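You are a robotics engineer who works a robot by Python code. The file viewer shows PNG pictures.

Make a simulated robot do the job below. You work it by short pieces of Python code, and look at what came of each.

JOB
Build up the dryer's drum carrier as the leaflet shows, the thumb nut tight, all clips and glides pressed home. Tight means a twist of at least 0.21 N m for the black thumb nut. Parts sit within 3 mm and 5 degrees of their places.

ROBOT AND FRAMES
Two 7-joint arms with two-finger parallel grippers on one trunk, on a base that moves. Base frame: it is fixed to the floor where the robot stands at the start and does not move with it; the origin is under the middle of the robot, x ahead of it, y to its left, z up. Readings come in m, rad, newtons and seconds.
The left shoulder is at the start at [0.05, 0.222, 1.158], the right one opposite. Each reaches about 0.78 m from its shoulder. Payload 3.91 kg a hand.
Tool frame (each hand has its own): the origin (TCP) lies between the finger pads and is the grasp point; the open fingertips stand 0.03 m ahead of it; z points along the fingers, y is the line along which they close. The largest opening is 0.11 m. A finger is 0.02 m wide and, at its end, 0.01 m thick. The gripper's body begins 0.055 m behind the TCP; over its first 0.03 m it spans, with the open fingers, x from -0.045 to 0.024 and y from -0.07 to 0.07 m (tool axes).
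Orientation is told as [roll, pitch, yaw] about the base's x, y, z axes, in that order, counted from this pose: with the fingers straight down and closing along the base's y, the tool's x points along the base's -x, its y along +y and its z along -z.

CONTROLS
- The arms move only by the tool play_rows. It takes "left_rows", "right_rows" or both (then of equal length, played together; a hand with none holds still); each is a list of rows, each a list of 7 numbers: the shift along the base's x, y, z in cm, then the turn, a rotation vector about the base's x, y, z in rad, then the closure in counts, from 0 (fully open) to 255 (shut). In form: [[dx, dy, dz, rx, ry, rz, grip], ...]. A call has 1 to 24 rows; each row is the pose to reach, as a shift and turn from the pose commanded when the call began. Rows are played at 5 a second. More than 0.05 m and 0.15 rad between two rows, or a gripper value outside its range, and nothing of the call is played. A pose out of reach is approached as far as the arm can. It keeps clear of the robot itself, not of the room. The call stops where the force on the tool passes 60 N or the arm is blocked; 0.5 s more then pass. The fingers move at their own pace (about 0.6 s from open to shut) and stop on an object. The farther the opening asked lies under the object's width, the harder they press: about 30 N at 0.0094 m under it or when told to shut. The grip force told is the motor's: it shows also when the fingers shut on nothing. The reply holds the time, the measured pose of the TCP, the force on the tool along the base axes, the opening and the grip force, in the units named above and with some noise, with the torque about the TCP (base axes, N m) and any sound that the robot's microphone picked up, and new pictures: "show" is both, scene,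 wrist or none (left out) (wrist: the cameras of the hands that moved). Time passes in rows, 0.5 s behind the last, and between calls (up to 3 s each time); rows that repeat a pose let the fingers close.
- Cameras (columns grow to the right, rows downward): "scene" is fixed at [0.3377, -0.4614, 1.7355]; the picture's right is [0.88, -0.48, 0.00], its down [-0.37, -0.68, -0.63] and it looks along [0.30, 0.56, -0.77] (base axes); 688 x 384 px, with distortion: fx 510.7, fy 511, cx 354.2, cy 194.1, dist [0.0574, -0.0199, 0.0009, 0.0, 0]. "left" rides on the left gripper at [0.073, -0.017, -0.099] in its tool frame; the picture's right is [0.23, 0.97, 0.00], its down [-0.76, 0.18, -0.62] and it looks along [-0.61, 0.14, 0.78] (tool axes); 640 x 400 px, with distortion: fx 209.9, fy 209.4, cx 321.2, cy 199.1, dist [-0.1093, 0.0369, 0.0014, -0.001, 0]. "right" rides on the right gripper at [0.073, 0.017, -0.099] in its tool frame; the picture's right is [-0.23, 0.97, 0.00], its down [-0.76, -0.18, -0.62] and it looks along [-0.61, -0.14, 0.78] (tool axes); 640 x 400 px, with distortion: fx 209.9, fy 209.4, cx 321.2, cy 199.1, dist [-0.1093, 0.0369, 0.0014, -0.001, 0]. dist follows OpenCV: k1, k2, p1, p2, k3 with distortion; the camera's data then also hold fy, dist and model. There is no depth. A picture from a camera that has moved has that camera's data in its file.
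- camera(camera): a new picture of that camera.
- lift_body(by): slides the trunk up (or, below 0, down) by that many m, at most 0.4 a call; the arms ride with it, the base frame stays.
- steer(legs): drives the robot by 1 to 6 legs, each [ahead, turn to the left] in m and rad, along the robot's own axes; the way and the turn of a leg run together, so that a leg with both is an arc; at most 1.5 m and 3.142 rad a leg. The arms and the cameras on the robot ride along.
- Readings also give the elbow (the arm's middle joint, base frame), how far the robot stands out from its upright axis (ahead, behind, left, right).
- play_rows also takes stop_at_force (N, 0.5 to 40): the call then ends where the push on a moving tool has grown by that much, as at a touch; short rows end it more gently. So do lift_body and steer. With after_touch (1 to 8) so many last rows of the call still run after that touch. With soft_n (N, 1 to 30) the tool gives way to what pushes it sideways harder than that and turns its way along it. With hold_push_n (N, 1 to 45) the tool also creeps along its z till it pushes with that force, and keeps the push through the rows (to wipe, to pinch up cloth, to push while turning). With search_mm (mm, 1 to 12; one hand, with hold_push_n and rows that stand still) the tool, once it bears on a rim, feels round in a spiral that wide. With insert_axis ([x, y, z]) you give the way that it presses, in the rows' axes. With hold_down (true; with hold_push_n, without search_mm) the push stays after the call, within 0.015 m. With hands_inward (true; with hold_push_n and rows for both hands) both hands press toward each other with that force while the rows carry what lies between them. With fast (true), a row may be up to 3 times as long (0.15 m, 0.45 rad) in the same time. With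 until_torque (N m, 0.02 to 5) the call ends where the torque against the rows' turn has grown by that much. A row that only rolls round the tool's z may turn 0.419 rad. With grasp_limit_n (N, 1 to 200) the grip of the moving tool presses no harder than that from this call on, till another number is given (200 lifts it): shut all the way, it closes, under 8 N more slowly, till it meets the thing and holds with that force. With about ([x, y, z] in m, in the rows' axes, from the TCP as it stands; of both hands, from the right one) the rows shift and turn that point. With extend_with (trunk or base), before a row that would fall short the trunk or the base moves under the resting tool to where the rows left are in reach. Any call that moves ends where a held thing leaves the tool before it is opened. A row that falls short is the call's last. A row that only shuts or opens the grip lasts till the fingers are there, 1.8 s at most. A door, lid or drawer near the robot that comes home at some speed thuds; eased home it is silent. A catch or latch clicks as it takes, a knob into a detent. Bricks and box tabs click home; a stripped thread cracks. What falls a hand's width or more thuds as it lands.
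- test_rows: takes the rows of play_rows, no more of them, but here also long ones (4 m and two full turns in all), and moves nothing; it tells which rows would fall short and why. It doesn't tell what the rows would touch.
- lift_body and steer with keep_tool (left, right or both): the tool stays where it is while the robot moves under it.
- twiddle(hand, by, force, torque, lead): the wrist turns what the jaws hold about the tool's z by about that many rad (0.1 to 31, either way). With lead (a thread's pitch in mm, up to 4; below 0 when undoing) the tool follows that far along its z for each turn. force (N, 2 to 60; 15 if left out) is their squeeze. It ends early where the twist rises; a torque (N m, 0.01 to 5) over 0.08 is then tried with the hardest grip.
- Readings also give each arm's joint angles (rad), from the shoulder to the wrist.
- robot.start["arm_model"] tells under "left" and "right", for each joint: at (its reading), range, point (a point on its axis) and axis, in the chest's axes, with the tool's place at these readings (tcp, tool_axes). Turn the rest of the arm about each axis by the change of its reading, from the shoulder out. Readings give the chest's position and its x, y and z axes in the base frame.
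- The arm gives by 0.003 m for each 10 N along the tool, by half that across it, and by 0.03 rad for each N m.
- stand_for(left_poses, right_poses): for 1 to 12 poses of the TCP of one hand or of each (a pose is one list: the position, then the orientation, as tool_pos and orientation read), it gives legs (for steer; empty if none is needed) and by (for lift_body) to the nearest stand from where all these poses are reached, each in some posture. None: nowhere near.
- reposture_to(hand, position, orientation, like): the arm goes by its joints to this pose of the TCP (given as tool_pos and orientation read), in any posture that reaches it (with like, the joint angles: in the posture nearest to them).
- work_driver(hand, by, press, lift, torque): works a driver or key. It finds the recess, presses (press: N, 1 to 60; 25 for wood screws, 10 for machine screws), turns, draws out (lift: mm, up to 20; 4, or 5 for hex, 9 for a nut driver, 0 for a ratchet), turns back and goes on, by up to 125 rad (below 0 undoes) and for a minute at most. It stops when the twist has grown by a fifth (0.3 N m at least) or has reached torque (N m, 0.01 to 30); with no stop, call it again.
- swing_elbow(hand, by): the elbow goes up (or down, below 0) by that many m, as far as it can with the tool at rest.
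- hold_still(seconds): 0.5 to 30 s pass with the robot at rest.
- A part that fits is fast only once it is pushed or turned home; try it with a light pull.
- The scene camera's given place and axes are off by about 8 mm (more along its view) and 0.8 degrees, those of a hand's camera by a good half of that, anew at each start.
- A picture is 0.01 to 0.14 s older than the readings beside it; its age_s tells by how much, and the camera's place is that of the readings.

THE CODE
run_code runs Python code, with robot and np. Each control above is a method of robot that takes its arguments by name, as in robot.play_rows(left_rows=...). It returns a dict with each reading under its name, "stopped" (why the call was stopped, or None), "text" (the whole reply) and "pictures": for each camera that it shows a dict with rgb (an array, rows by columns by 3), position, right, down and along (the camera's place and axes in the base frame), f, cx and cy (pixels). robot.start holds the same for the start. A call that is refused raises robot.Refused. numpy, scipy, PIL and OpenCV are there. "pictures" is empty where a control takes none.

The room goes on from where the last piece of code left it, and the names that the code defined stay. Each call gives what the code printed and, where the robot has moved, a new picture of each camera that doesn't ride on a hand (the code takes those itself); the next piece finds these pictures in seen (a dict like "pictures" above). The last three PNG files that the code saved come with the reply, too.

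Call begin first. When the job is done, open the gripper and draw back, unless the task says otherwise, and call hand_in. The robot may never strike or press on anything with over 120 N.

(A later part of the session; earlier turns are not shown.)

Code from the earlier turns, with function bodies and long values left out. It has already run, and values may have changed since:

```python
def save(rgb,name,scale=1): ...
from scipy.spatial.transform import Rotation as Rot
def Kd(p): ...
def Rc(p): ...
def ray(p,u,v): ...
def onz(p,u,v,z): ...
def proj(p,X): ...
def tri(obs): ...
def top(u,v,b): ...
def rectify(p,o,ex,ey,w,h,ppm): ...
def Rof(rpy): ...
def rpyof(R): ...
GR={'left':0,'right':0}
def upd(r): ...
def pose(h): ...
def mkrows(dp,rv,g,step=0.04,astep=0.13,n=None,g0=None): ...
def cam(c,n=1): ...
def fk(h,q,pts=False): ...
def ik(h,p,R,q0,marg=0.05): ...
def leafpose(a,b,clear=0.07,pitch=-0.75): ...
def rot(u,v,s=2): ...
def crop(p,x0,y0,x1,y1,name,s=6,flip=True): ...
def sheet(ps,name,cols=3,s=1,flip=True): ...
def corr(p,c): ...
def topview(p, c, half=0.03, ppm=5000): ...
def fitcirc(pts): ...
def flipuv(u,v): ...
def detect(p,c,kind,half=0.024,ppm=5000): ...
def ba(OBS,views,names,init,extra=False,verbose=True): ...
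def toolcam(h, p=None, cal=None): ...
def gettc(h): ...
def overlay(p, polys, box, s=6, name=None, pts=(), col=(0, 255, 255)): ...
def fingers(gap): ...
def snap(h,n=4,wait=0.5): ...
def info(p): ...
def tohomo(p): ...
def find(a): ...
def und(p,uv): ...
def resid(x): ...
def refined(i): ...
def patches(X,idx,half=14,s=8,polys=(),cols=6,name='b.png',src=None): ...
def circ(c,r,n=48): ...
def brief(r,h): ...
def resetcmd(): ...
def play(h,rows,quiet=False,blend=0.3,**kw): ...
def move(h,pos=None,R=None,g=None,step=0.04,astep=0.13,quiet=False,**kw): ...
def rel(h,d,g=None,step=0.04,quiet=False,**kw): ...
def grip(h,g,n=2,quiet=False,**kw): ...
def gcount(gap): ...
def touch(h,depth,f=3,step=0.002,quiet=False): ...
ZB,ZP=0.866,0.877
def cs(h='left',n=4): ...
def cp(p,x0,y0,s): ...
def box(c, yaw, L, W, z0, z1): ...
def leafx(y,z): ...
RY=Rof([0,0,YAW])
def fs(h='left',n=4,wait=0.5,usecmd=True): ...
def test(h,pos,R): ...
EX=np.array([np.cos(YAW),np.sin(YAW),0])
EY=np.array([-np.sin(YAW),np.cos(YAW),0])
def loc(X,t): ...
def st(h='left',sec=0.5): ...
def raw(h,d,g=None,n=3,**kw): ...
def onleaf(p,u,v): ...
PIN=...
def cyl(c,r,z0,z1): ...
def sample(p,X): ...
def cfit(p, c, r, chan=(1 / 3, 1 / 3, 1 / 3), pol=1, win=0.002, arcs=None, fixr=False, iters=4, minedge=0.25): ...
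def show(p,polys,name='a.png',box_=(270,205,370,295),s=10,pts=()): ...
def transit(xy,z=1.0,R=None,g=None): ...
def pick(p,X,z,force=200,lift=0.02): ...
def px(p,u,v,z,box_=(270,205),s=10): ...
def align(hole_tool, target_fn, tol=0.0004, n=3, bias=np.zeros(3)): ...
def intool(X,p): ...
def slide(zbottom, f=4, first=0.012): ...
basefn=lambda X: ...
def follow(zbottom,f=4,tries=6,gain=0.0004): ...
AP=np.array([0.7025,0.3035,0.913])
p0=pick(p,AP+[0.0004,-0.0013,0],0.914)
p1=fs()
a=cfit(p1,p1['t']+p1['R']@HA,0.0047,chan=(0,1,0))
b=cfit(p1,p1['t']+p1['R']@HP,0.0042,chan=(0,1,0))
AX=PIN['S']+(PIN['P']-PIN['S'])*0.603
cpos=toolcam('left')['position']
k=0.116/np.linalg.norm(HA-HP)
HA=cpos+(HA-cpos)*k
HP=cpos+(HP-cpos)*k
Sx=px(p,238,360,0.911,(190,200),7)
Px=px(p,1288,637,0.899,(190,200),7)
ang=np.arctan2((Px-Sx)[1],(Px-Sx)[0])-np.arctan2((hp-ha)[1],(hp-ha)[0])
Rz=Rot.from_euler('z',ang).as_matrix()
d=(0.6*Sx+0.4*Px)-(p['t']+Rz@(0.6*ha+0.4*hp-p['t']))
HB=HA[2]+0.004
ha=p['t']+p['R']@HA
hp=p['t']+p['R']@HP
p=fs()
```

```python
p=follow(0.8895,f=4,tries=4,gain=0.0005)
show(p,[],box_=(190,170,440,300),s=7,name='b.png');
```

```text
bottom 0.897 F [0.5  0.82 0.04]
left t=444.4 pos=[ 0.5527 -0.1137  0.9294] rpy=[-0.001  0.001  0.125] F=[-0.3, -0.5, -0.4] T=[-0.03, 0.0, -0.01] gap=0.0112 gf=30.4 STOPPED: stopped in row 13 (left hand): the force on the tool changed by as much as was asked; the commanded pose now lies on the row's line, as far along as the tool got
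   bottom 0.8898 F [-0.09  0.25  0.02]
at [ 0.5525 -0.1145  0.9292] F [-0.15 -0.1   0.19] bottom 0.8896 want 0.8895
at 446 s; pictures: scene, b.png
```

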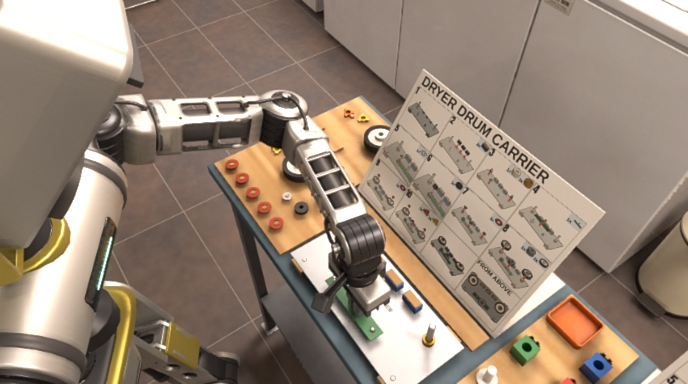

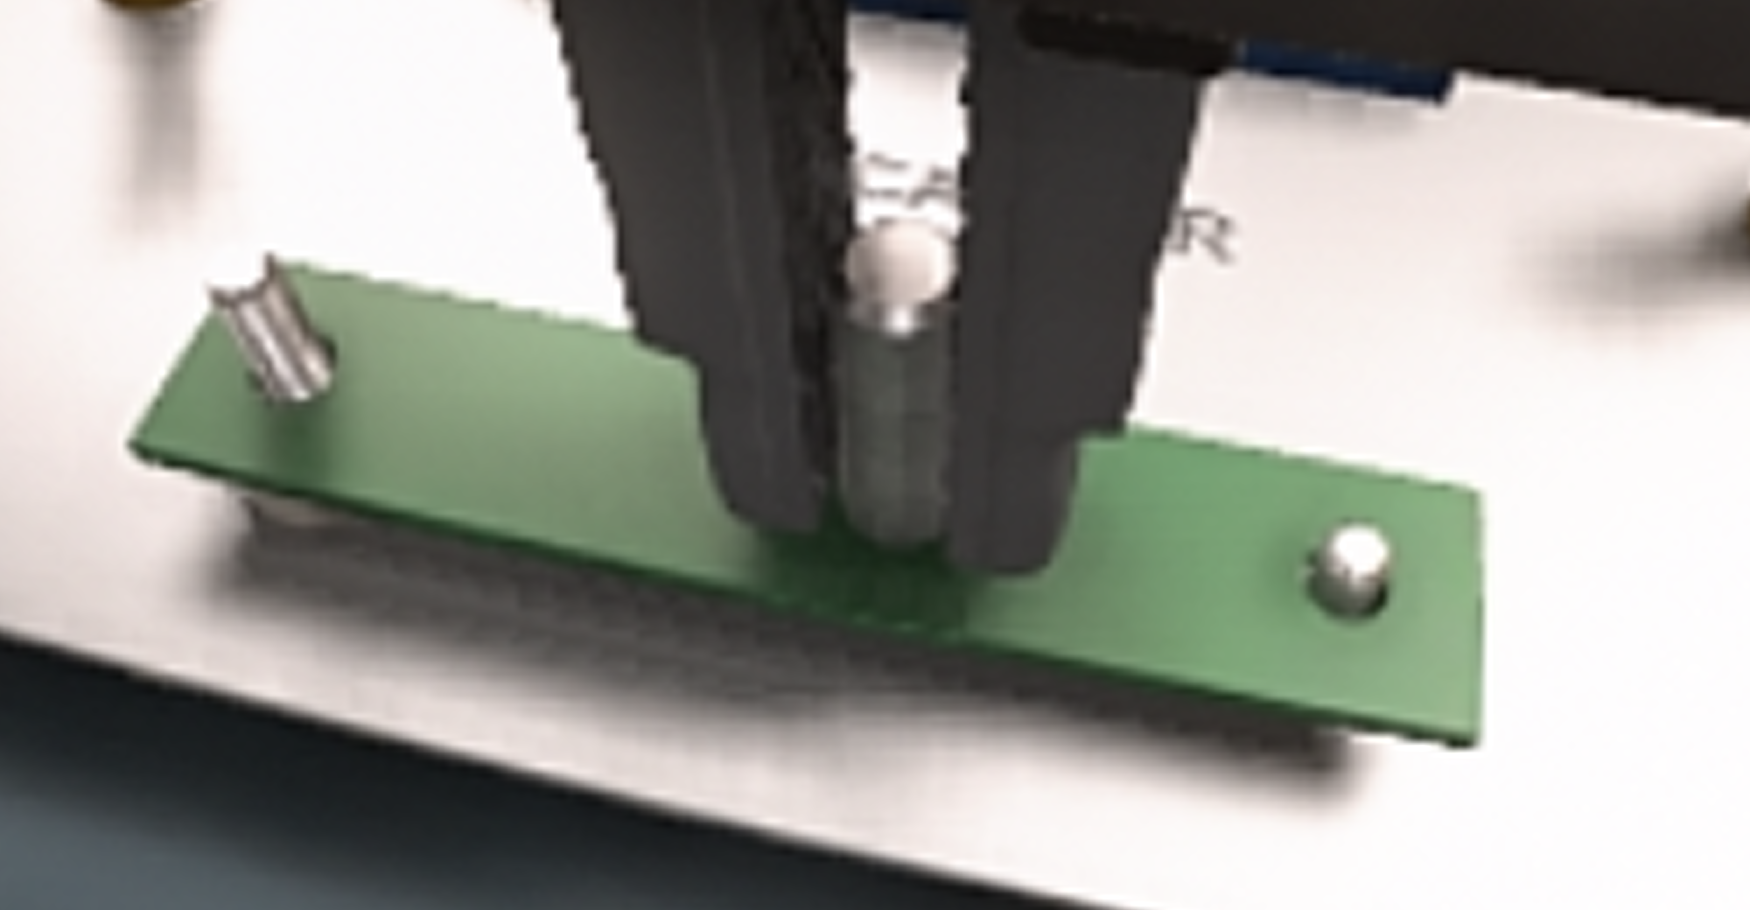

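```python
PIN['A']=np.r_[p['t'][:2],0.9325];ZA=0.8936
grip('left',gcount(0.024))
rel('left',[0,0,0.05],step=0.01,quiet=True)
SW=np.array([0.5489,0.1985,0.8758])
transit(SW,g=gcount(0.032))
move('left',pos=[SW[0],SW[1],0.918],R=RY,step=0.025,quiet=True)
p=fs();print(p['t'])
c1=cfit(p,SW,0.010,chan=(0,0,1),pol=-1);print(c1)
c2=cfit(p,c1[0],0.0045,chan=(0,0,1),pol=1,win=0.001);print(c2)
show(p,[circ(c1[0],c1[1]),circ(c2[0],c2[1])],name='a.png');
ims=patches(SW,[9,10,11,7,21,23],half=25,s=7,name='b.png',cols=3)
```

```text
left t=446.3 pos=[ 0.5527 -0.1136  0.9294] rpy=[-0.001  0.001  0.125] F=[0.0, 0.4, 0.0] T=[-0.02, 0.01, 0.02] gap=0.0242 gf=0.0 meanF=[-0.27, -0.13, 0.42]
[0.5478 0.1969 0.9177]
(array([0.55  , 0.1992, 0.8758]), np.float64(0.010731634130797437), 0.00011463778949685668, 90)
(array([0.5499, 0.1991, 0.8758]), np.float64(0.004842099904402853), 0.00011350625797235938, 90)
at 452 s; pictures: scene, a.png, b.png
```

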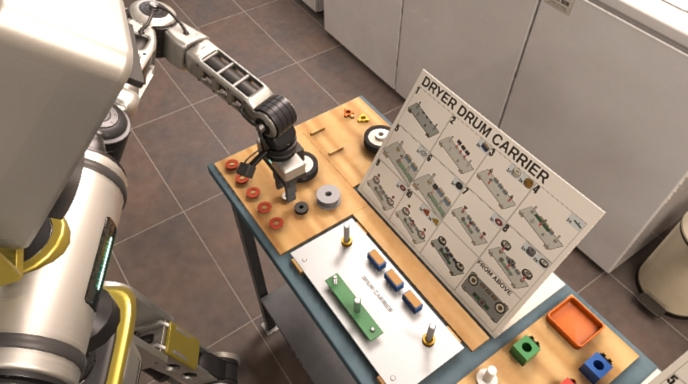

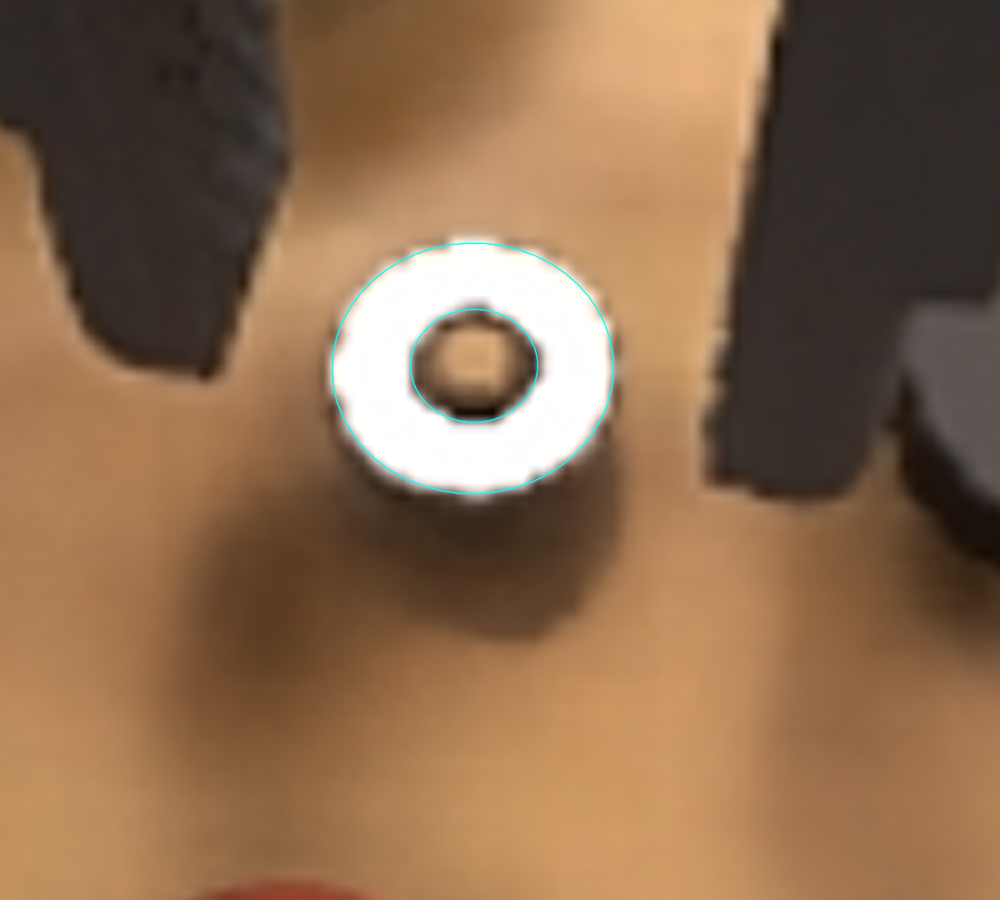

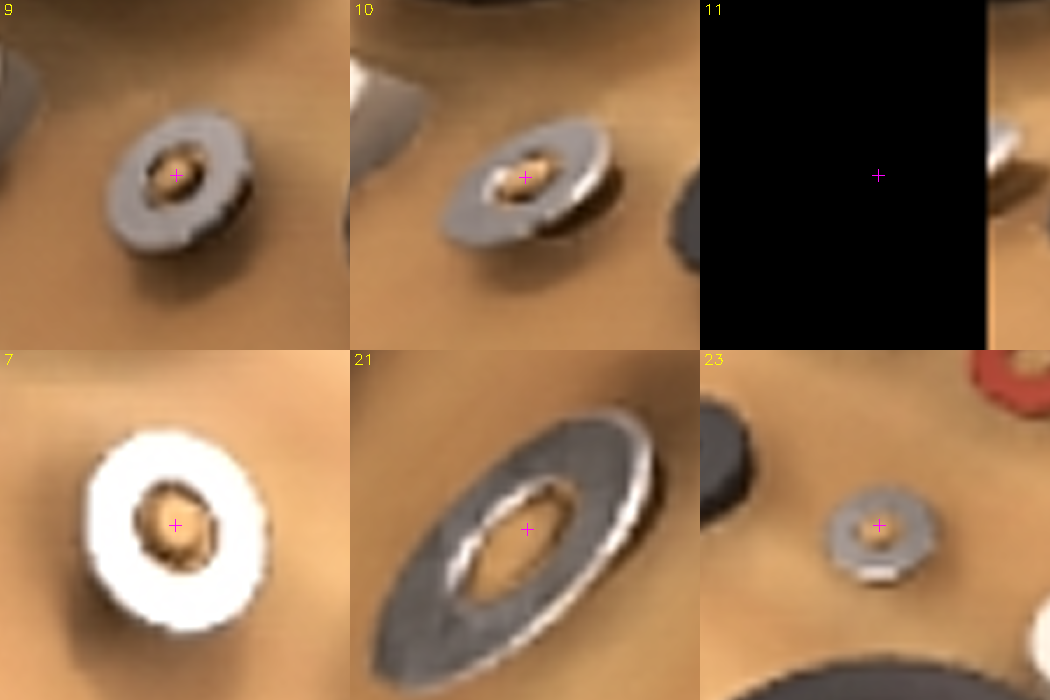

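```python
p0=pick(p,c1[0]-0.0002*EX,0.9013,force=18)
HB=p0['t'][2]-0.874
X=PIN['S']
transit(X+0.012*EX,z=1.0)
move('left',pos=np.r_[(X+0.012*EX)[:2],X[2]+HB+0.005],R=RY,step=0.02,quiet=True)
p=fs();print(p['t'],rpyof(p['R']),p['gap'])
zt=p['t'][2]-HB+0.002
hc=np.r_[p['t'][:2],zt]
show(p,[circ(hc,0.0048),circ(hc,0.0106)]+cyl(X,0.004,ZA,X[2]-0.0005));
show(p0,[circ(np.r_[p0['t'][:2],0.876],0.0048),circ(np.r_[p0['t'][:2],0.876],0.0106)],name='b.png');
```

```text
left t=455.0 pos=[0.55   0.1999 0.9006] rpy=[ 0.007 -0.001  0.126] F=[0.0, -0.8, 0.0] T=[-0.03, 0.02, 0.01] gap=0.0209 gf=16.8 meanF=[0.23, -0.01, -0.06]
grip at [0.5505 0.1999 0.9004] [-0.07 -0.1  -0.11]
left t=456.9 pos=[0.5511 0.1992 0.9223] rpy=[ 0.004 -0.002  0.125] F=[0.0, 0.7, -0.5] T=[0.01, 0.01, -0.01] gap=0.0209 gf=16.9
[ 0.556  -0.0417  0.9437] [-0.0029 -0.0005  0.1251] 0.0209
at 461 s; pictures: scene, a.png, b.png
```

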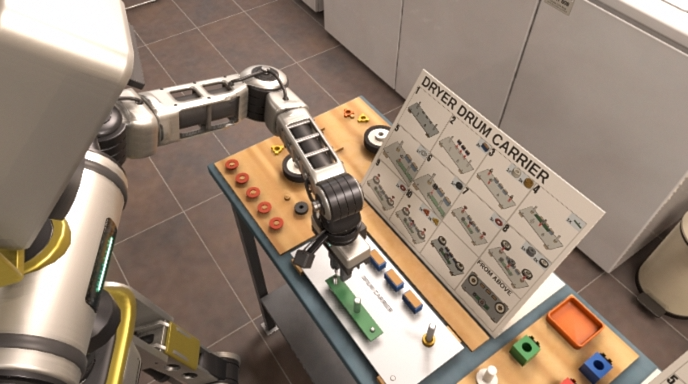

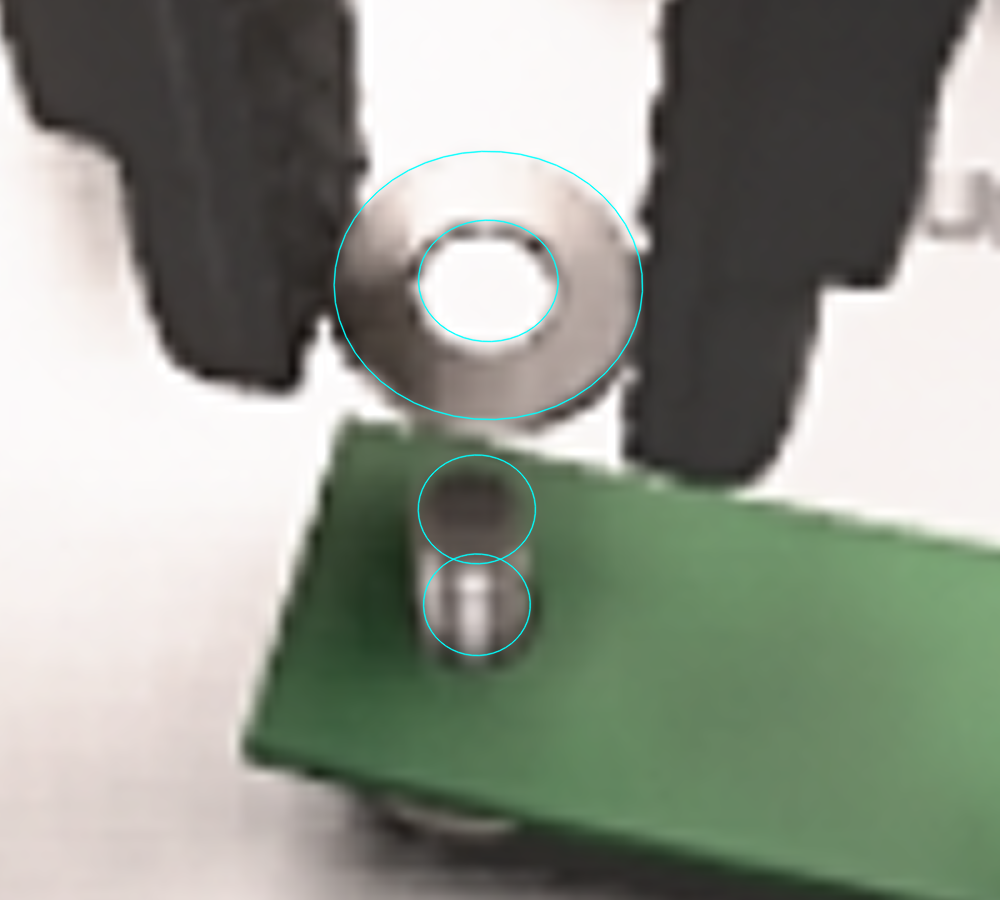

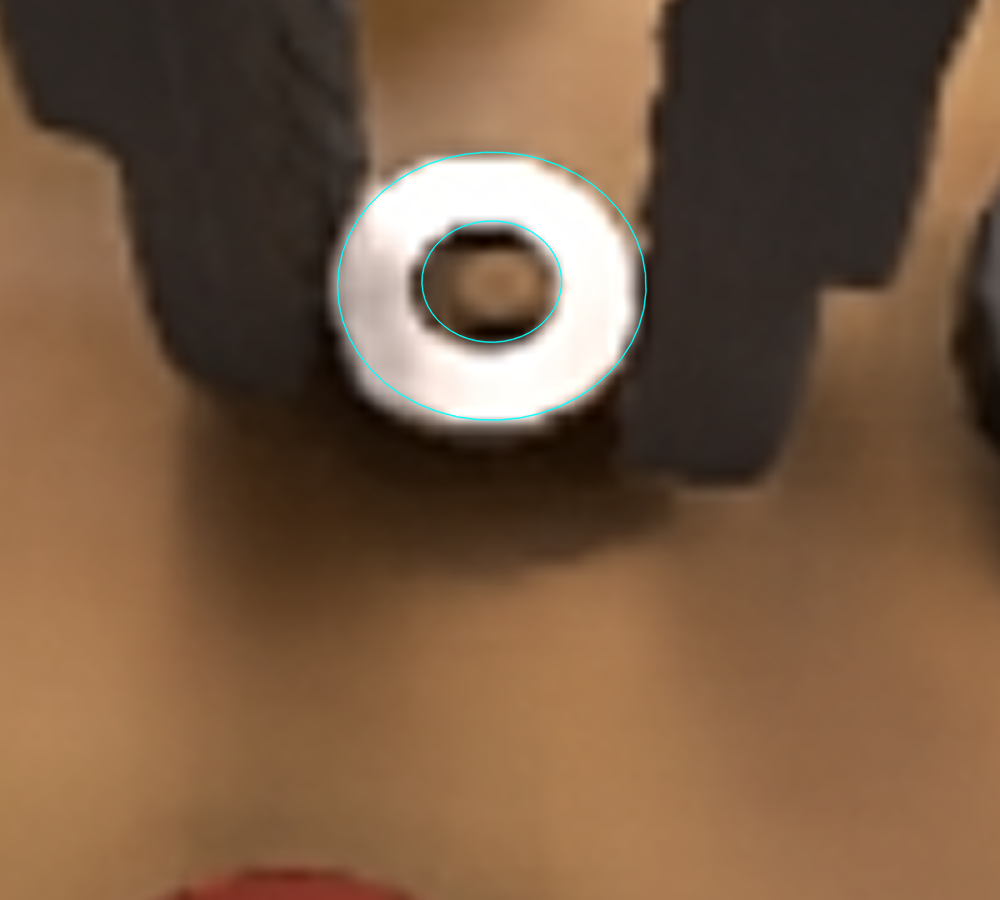

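```python
hc=px(p,485,287,zt);sc=px(p,470,513,X[2]-0.0003);print(loc(hc,p['t']),loc(sc,p['t']),sc)
ht=intool(hc,p)
d=sc-hc;d[2]=-0.0035
rel('left',d,step=0.004,quiet=True,stop_at_force=3)
p=fs();print(p['t'],p['t'][2]-HB);hc=p['t']+p['R']@ht
show(p,[circ(hc,0.0048)]+cyl(hc,0.004,ZA,X[2]-0.0005));
```

```text
[-0.6422  0.054 ] [-13.57   -1.863] [ 0.5428 -0.0452  0.9112]
[ 0.5426 -0.0465  0.9401] 0.9136887258867894
at 463 s; pictures: scene, a.png
```

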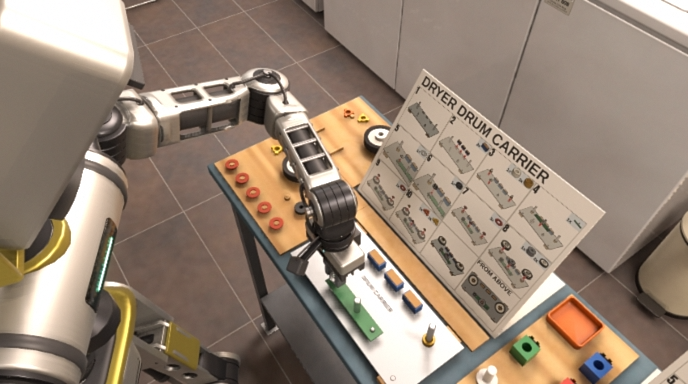

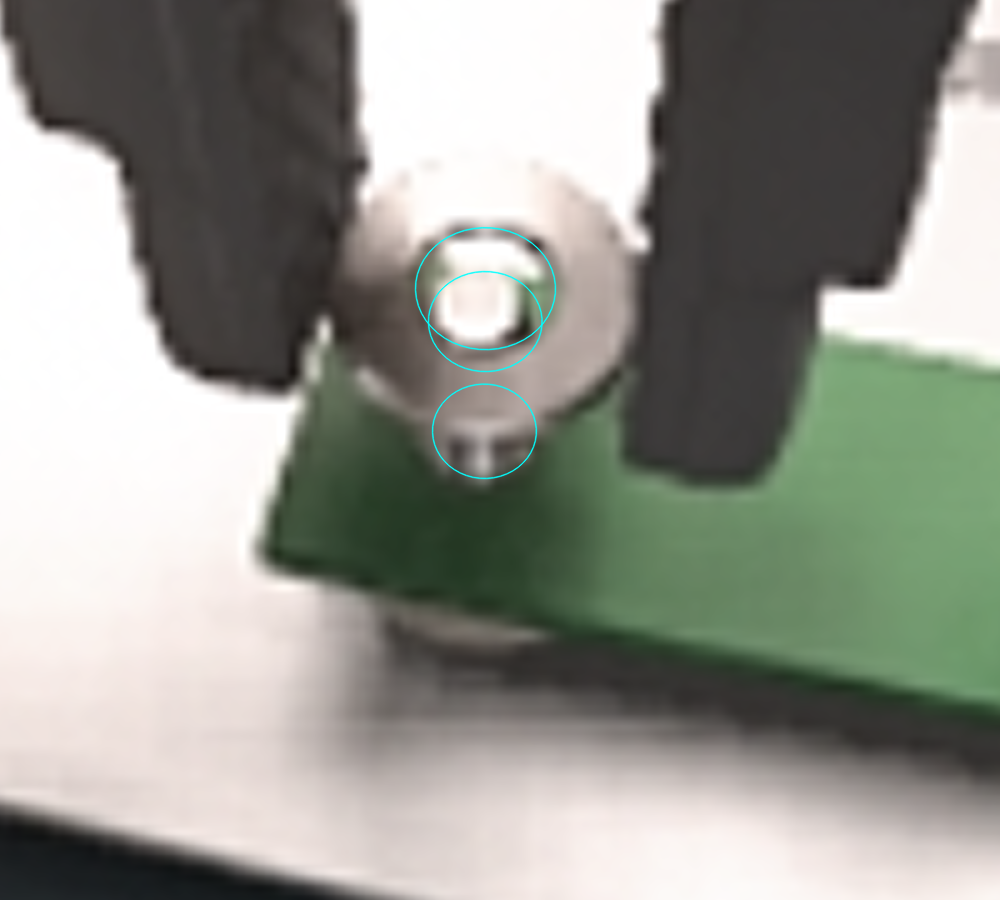

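```python
def down(dz,d=np.zeros(3),f=2.5,step=0.001):
    k=int(np.clip(np.ceil(dz/step),2,23));g=GR['left']
    rows=[[d[0]*100,d[1]*100,0,0,0,0,g]]+[[d[0]*100,d[1]*100,-dz*100*(j+1)/k,0,0,0,g] for j in range(k)]
    r=play('left',rows,stop_at_force=f,quiet=True)
    p=fs();print('at',p['t'],'F',p['F'],'bottom',round(p['t'][2]-HB,4),'gap',p['gap']);return p
p=down(p['t'][2]-0.9243,0.0003*EX+0.0005*EY)
show(p,[]);
```

```text
at [ 0.5438 -0.0458  0.9237] F [0.06 0.4  0.67] bottom 0.8973 gap 0.0209
at 467 s; pictures: scene, a.png
```

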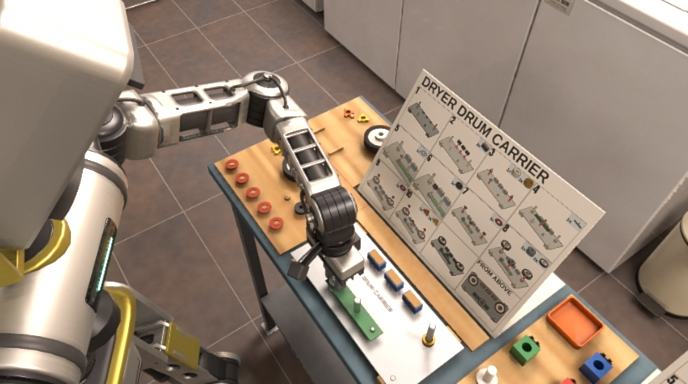

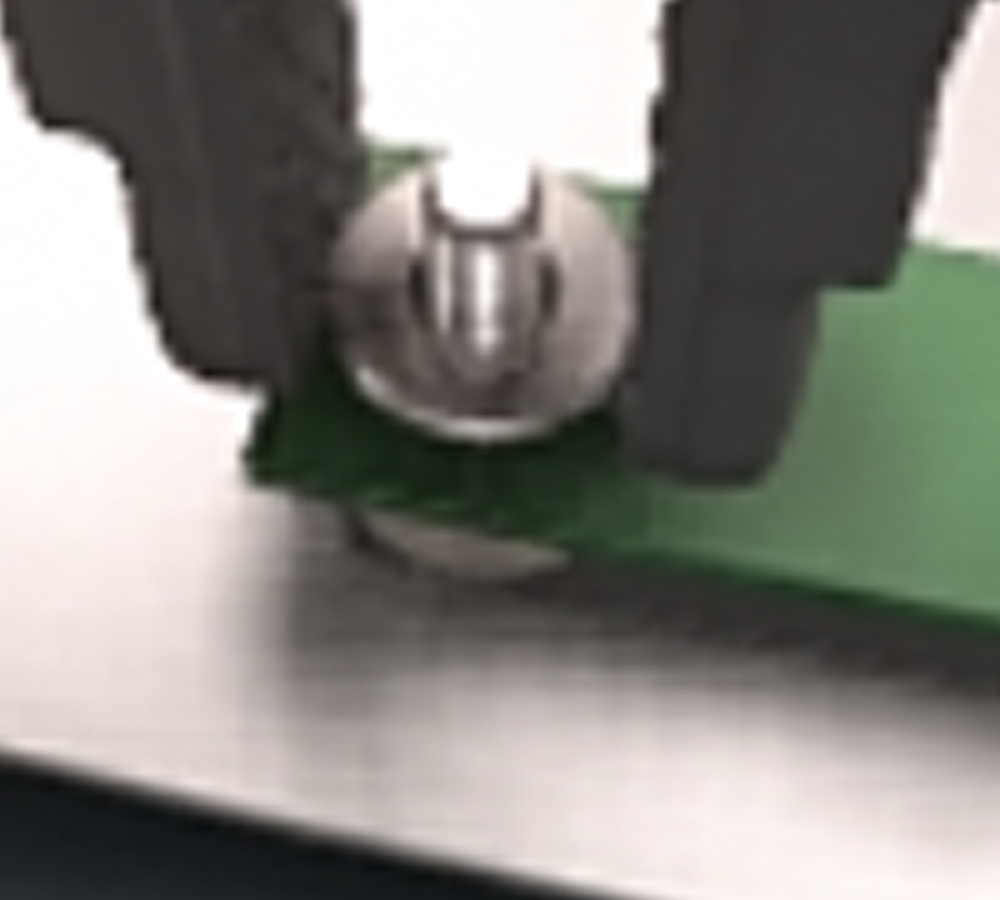

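```python
rel('left',[0,0,0.001],quiet=True)
grip('left',gcount(0.030))
rel('left',[0,0,0.025],step=0.01,quiet=True)
p=fs();show(p,[circ(np.r_[PIN['S'][:2],0.8956],0.0106)],name='a.png')
NU=np.array([0.5625,0.1537,0.878])
transit(NU,g=gcount(0.040))
move('left',pos=[NU[0],NU[1],0.918],R=RY,step=0.025,quiet=True)
p=fs();print(p['t'])
c2=cfit(p,NU,0.0045,pol=1,win=0.002);print(c2)
show(p,[circ(c2[0],c2[1])]+cyl(c2[0],0.015,ZB,0.878),name='b.png',box_=(260,200,380,300),s=9);
```

```text
left t=468.3 pos=[ 0.5428 -0.0451  0.9249] rpy=[-0.005  0.     0.125] F=[1.0, -0.4, 0.9] T=[-0.01, 0.01, 0.02] gap=0.0301 gf=0.1 meanF=[0.17, 0.08, 0.08]
[0.5623 0.1534 0.9169]
(array([0.5641, 0.1558, 0.878 ]), np.float64(0.0049005826266815085), 0.00012189034169943604, 90)
at 474 s; pictures: scene, a.png, b.png
```

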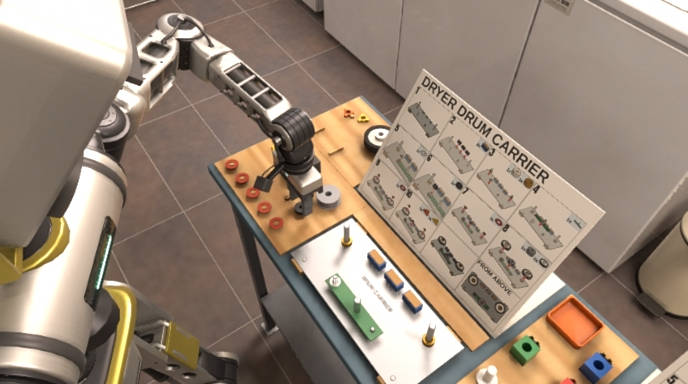

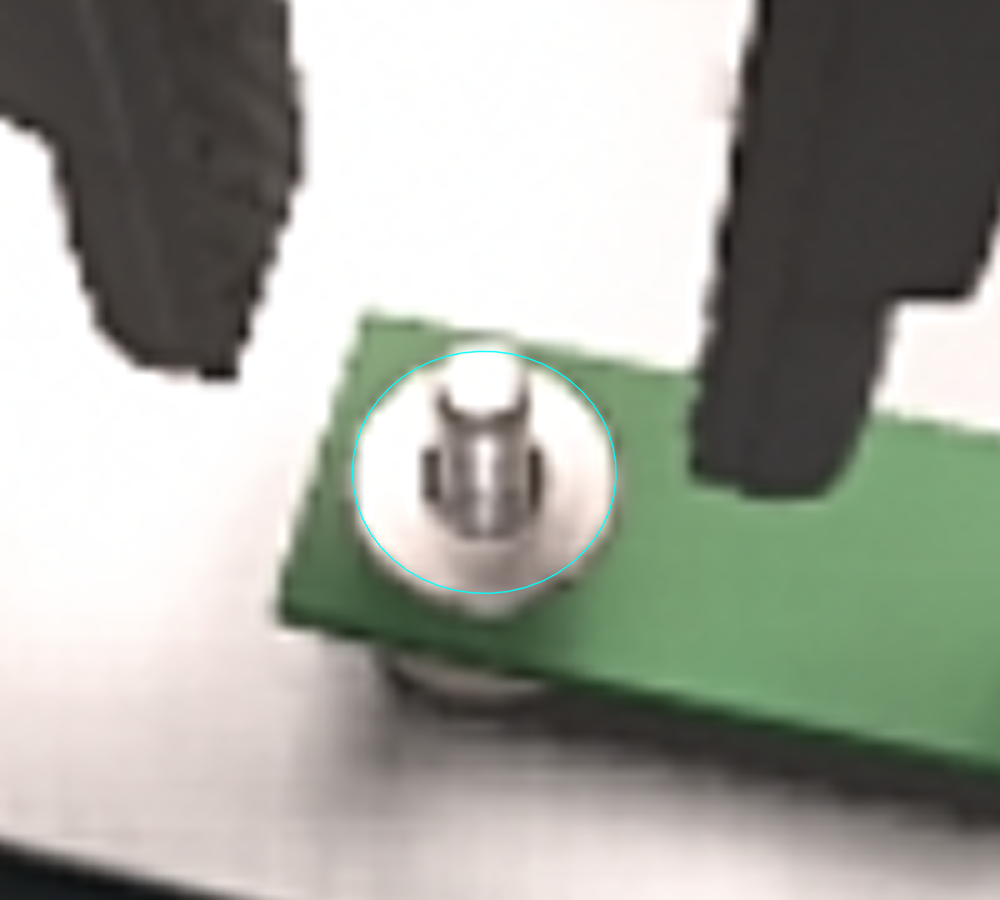

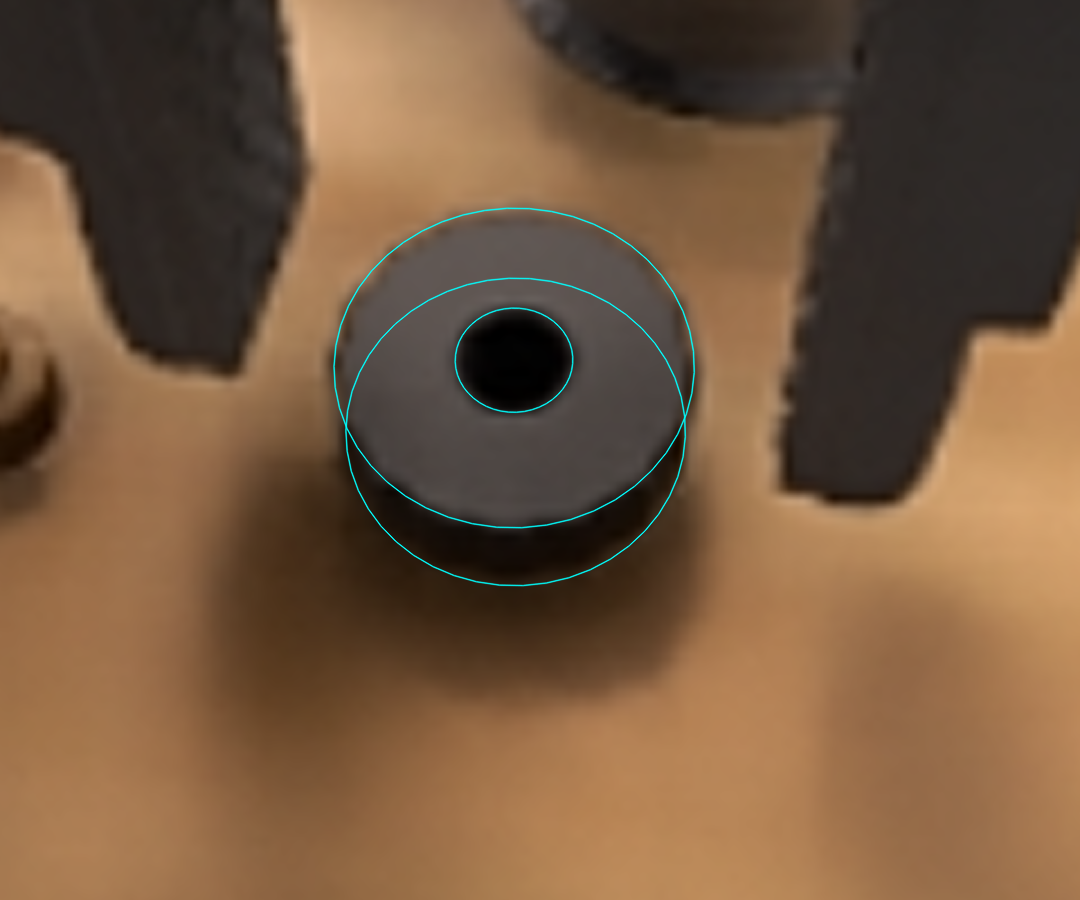

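```python
p0=pick(p,c2[0]+0.0003*EX,0.8985,force=200)
HB=p0['t'][2]-ZB
X=PIN['S']
c0=cfit(p0,np.r_[p0['t'][:2],0.8775],0.0049,pol=1,win=0.002);print(c0,loc(c0[0],p0['t']))
ht=intool(c0[0],p0)
transit(X+0.016*EX,z=1.0)
move('left',pos=np.r_[(X+0.017*EX)[:2],X[2]+HB+0.005],R=RY,step=0.02,quiet=True)
p=fs();print(p['t'],rpyof(p['R']),p['gap'])
hc=p['t']+p['R']@ht
show(p,[circ(hc,0.0049)]+cyl(hc,0.015,hc[2]-0.0115,hc[2])+cyl(X,0.004,0.8956,X[2]-0.0005));
```

```text
left t=477.0 pos=[0.5637 0.1573 0.8985] rpy=[ 0.008 -0.001  0.123] F=[-1.0, -0.2, 0.0] T=[-0.01, 0.01, 0.01] gap=0.0282 gf=29.8 meanF=[-0.04, 0.2, 0.1]
grip at [0.5638 0.1571 0.8989] [-0.1  -0.12  0.06]
left t=478.9 pos=[0.5636 0.1561 0.9189] rpy=[ 0.007 -0.002  0.125] F=[-0.2, 0.4, -0.1] T=[0.02, -0.01, 0.0] gap=0.0282 gf=30.3
(array([0.5647, 0.158 , 0.8775]), np.float64(0.004917549685936417), 0.00012239432431218047, 90) [1.0114 0.8204]
[ 0.5605 -0.0445  0.9485] [-0.0018 -0.0015  0.1229] 0.0282
at 483 s; pictures: scene, a.png
```

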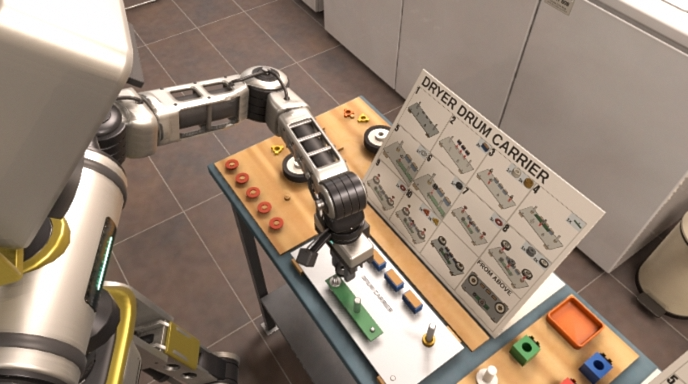

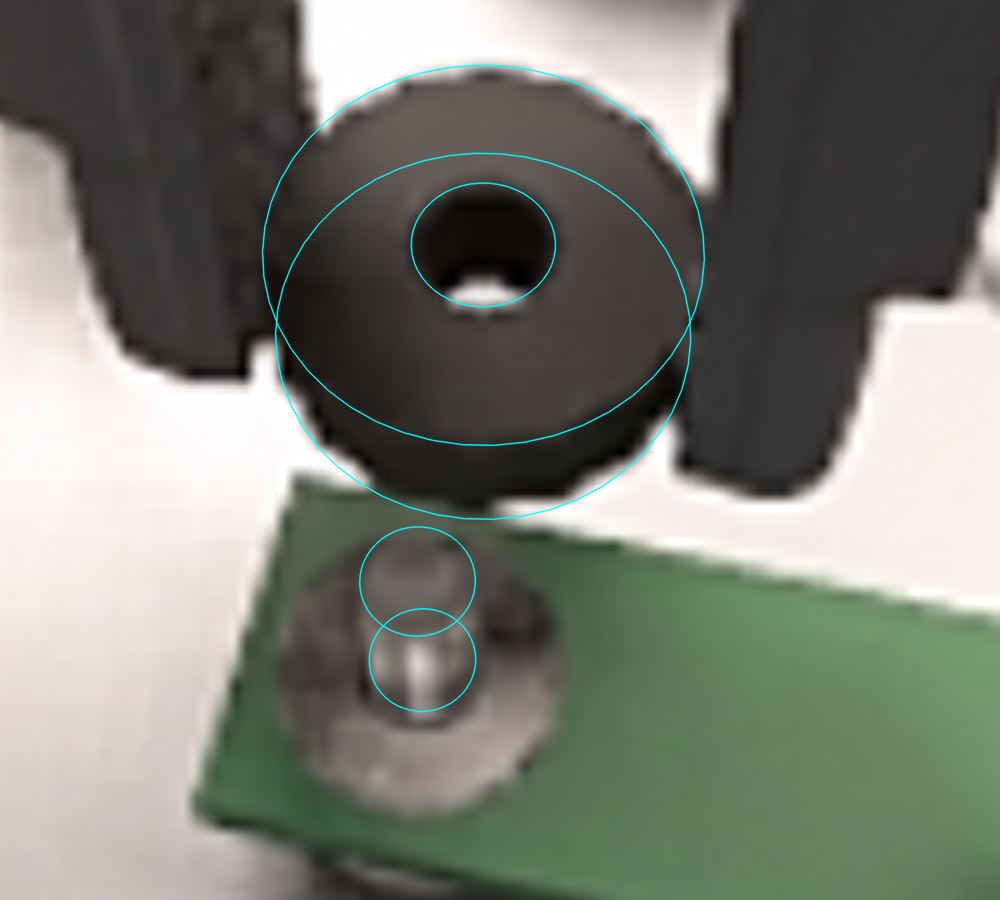

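```python
sc=px(p,414,580,X[2]-0.0005);print(sc,ht)
d=sc-hc;d[2]=0
rel('left',d,step=0.004,quiet=True)
p=fs();hc=p['t']+p['R']@ht;print(hc)
show(p,[circ(hc,0.0049),circ(np.r_[hc[:2],0.8945],0.0106)],name='a.png')
p=down(0.016,f=3)
show(p,[],name='b.png');
```

```text
[ 0.5433 -0.0453  0.911 ] [-0.001   0.0006  0.0214]
[ 0.5433 -0.0442  0.9282]
left t=487.8 pos=[ 0.5431 -0.0451  0.9391] rpy=[-0.004 -0.002  0.125] F=[0.1, -0.8, -0.8] T=[0.0, -0.01, 0.03] gap=0.0282 gf=30.1 STOPPED: stopped in row 12 (left hand): the force on the tool changed by as much as was asked; the commanded pose now lies on the row's line, as far along as the tool got
at [ 0.5432 -0.0463  0.9399] F [ 2.34 -0.06 -1.44] bottom 0.907 gap 0.0282
at 488 s; pictures: scene, a.png, b.png
```

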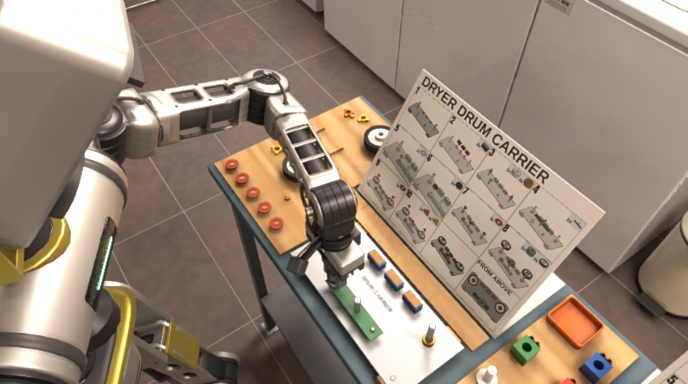

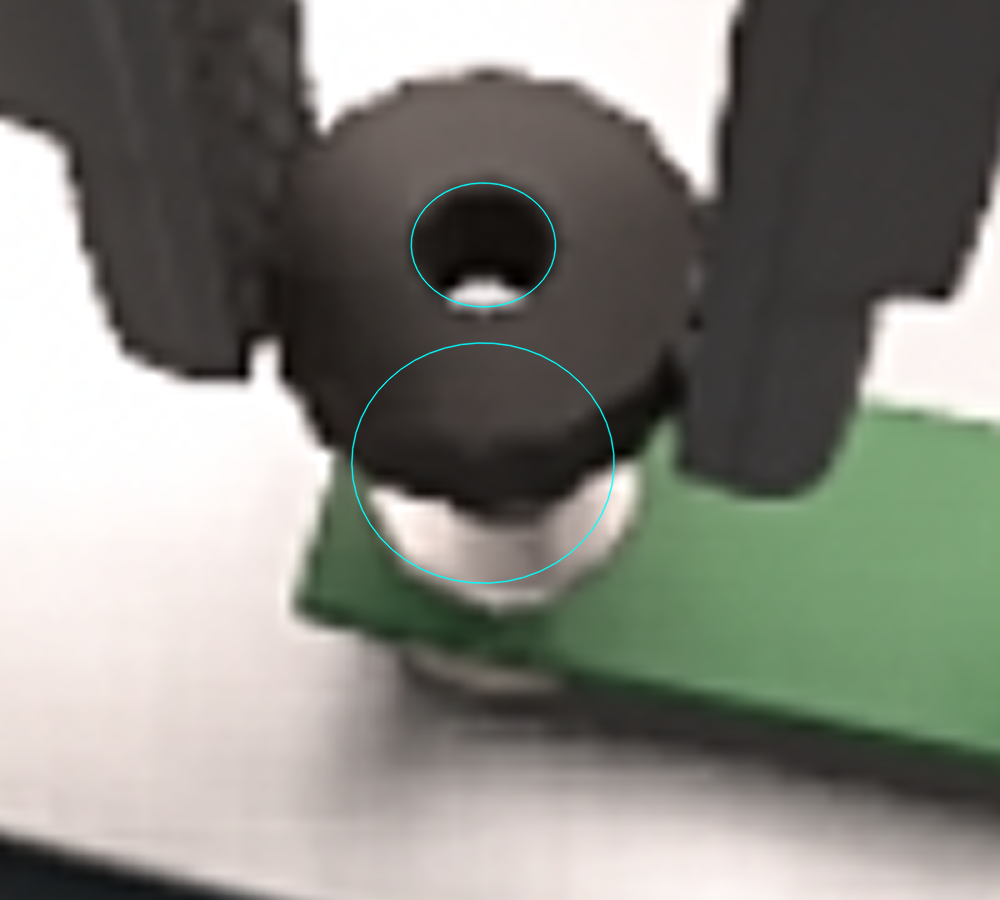

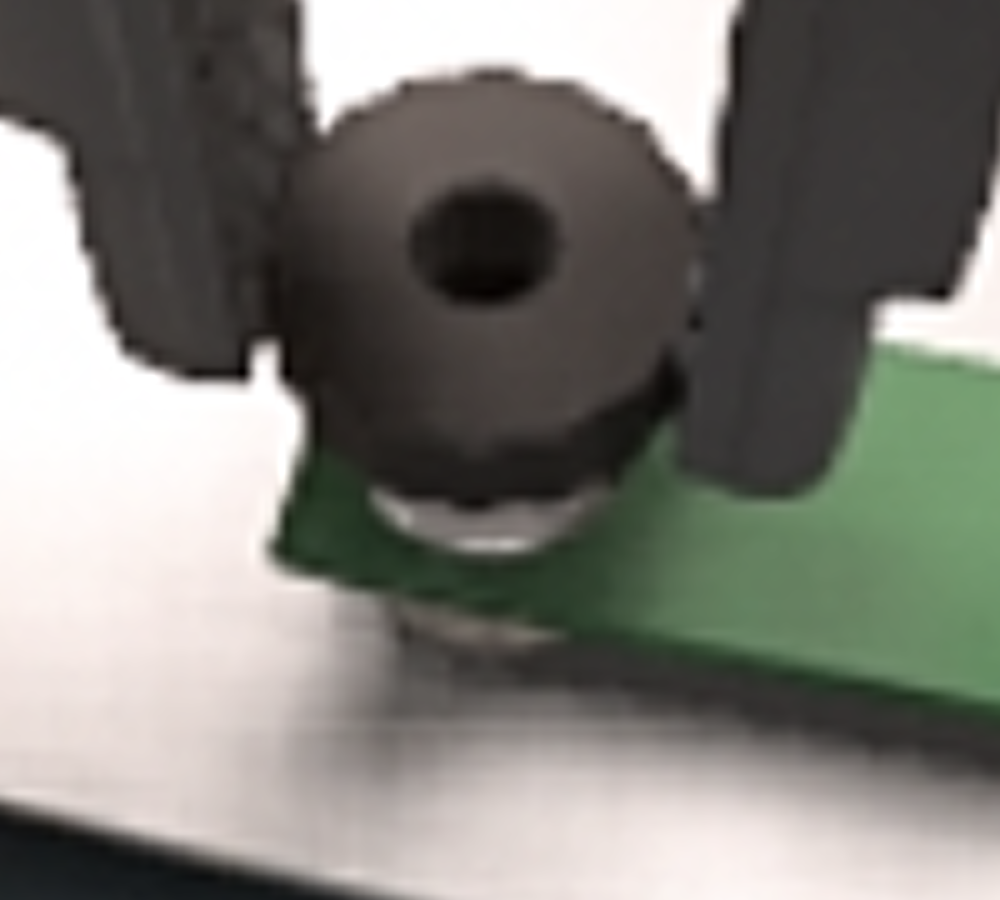

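```python
st()
rows=[[0.04,0,-0.04-0.003*(i+1),0,0,-0.12*(i+1),255] for i in range(10)]
r=play('left',rows+[rows[-1]]*2,until_torque=0.15)
print([l for l in r['text'].split('\n') if 'allow' in l])
p=fs();print(p['t'],p['F']);show(p,[],name='b.png',box_=(250,190,390,300),s=7);
```

```text
z [0.544, -0.0465, 0.9398] meanF [2.73, 0.19, -0.87] gap 0.0282 []
left t=491.4 pos=[ 0.5439 -0.0467  0.9397] rpy=[-0.001 -0.002 -1.075] F=[2.7, -1.2, 0.7] T=[-0.04, -0.06, 0.02] gap=0.0282 gf=30.3 meanF=[2.71, -1.46, -0.77]
["left joints allow a turn about the tool's z of: [0.349, -5.76]"]
[ 0.5436 -0.047   0.94  ] [ 2.09 -1.93 -0.07]
at 492 s; pictures: scene, b.png
```

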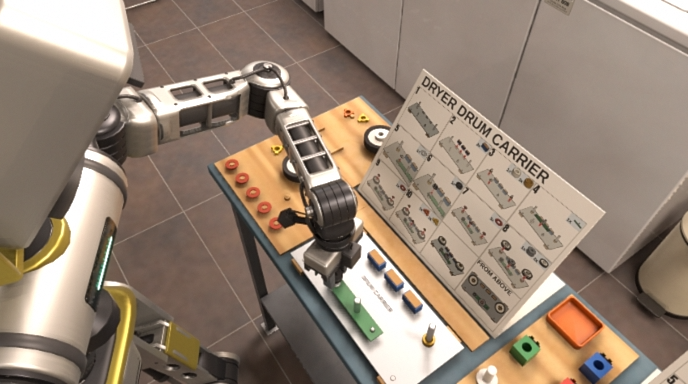

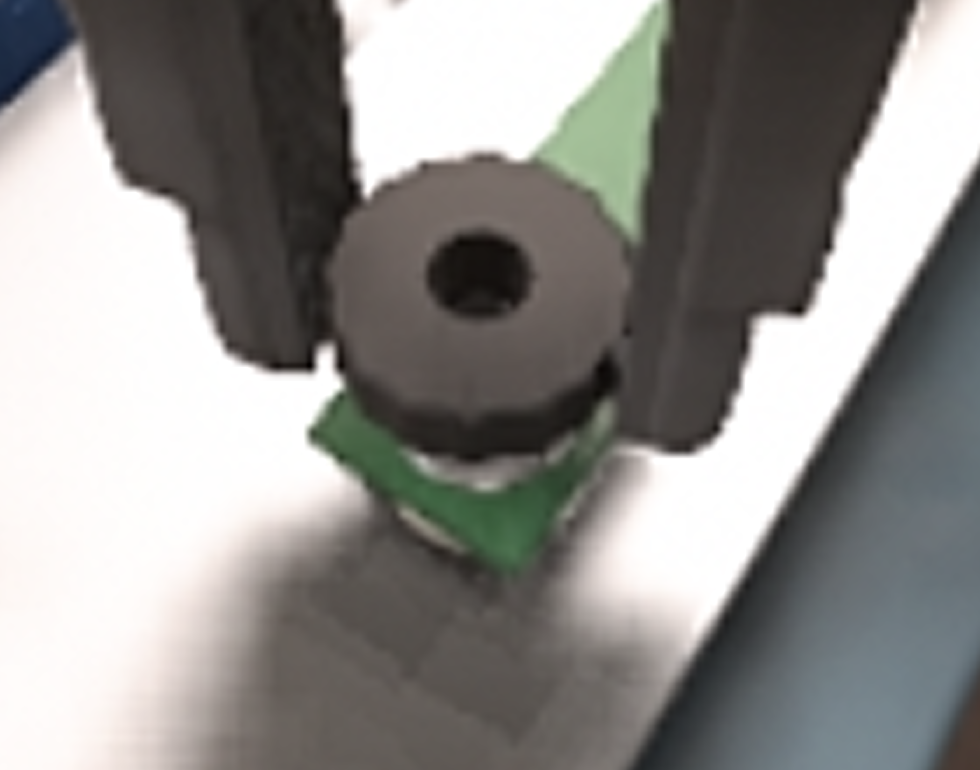

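```python
grip('left',gcount(0.038))
move('left',R=RY,quiet=True)
p=fs()
zt=0.907+0.0115
c0=cfit(p,np.r_[p['t'][:2],zt],0.0049,pol=1,win=0.002);print(c0,loc(c0[0],p['t']),p['t'])
show(p,[circ(c0[0],c0[1]),circ(c0[0],0.015)],name='a.png',box_=(250,190,390,300),s=7);N0=p
d=c0[0]-p['t'];d[2]=0
rel('left',d*0.7,quiet=True)
r=upd(robot.twiddle(hand='left',by=12.6,force=15,torque=0.25,lead=1.25));print(r['text']);resetcmd()
```

```text
left t=492.7 pos=[ 0.5435 -0.0462  0.9397] rpy=[-0.004  0.001 -1.074] F=[0.5, 0.6, -0.4] T=[0.01, -0.01, -0.03] gap=0.0382 gf=0.0 meanF=[0.57, -0.44, -0.32]
(array([ 0.5408, -0.0465,  0.9185]), np.float64(0.004911444392600863), 0.00019398973121490404, 83) [-1.6684 -1.7351] [ 0.5422 -0.0446  0.9405]
time: 541.3
left_tool_pos: [0.544, -0.0455, 0.9385]
left_orientation: [0.01, 0.007, 0.079]
left_force: [-0.4, 0.3, 0.0]
left_mean force: [0.05, 0.13, -0.09]
left_torque: [0.02, -0.01, 0.02]
left_finger_gap: 0.0447
left_grip_force: 0.0
left_joint angles: [1.236, 0.639, -1.401, 1.913, -1.827, 1.634, -1.417]
left_elbow: [0.5473, 0.2384, 1.1189]
right_tool_pos: [0.3027, -0.3675, 1.1914]
right_orientation: [-0.002, -0.001, -0.396]
right_force: [0.4, 0.7, 0.7]
right_mean force: [0.21, 0.23, -0.13]
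right_torque: [0.01, 0.02, -0.03]
right_finger_gap: 0.1099
right_grip_force: 0.0
right_joint angles: [1.941, 1.192, -1.271, 2.152, -1.066, 2.012, -2.047]
right_elbow: [0.0932, -0.5166, 1.2486]
trunk travel left (down, up): [-0.439, 0.043]
robot x, y, heading: [0.1353, -0.0002, -0.404]
stands out: [0.445, 0.293, 0.446, 0.558]
chest position: [0.1322, -0.0009, 1.1972]
chest axes: [[0.9211, -0.3893, 0.0], [0.3893, 0.9211, 0.0], [0.0, 0.0, 1.0]]
fingers rolled: 12.601
strokes: 5
at 541 s; pictures: scene, a.png
```

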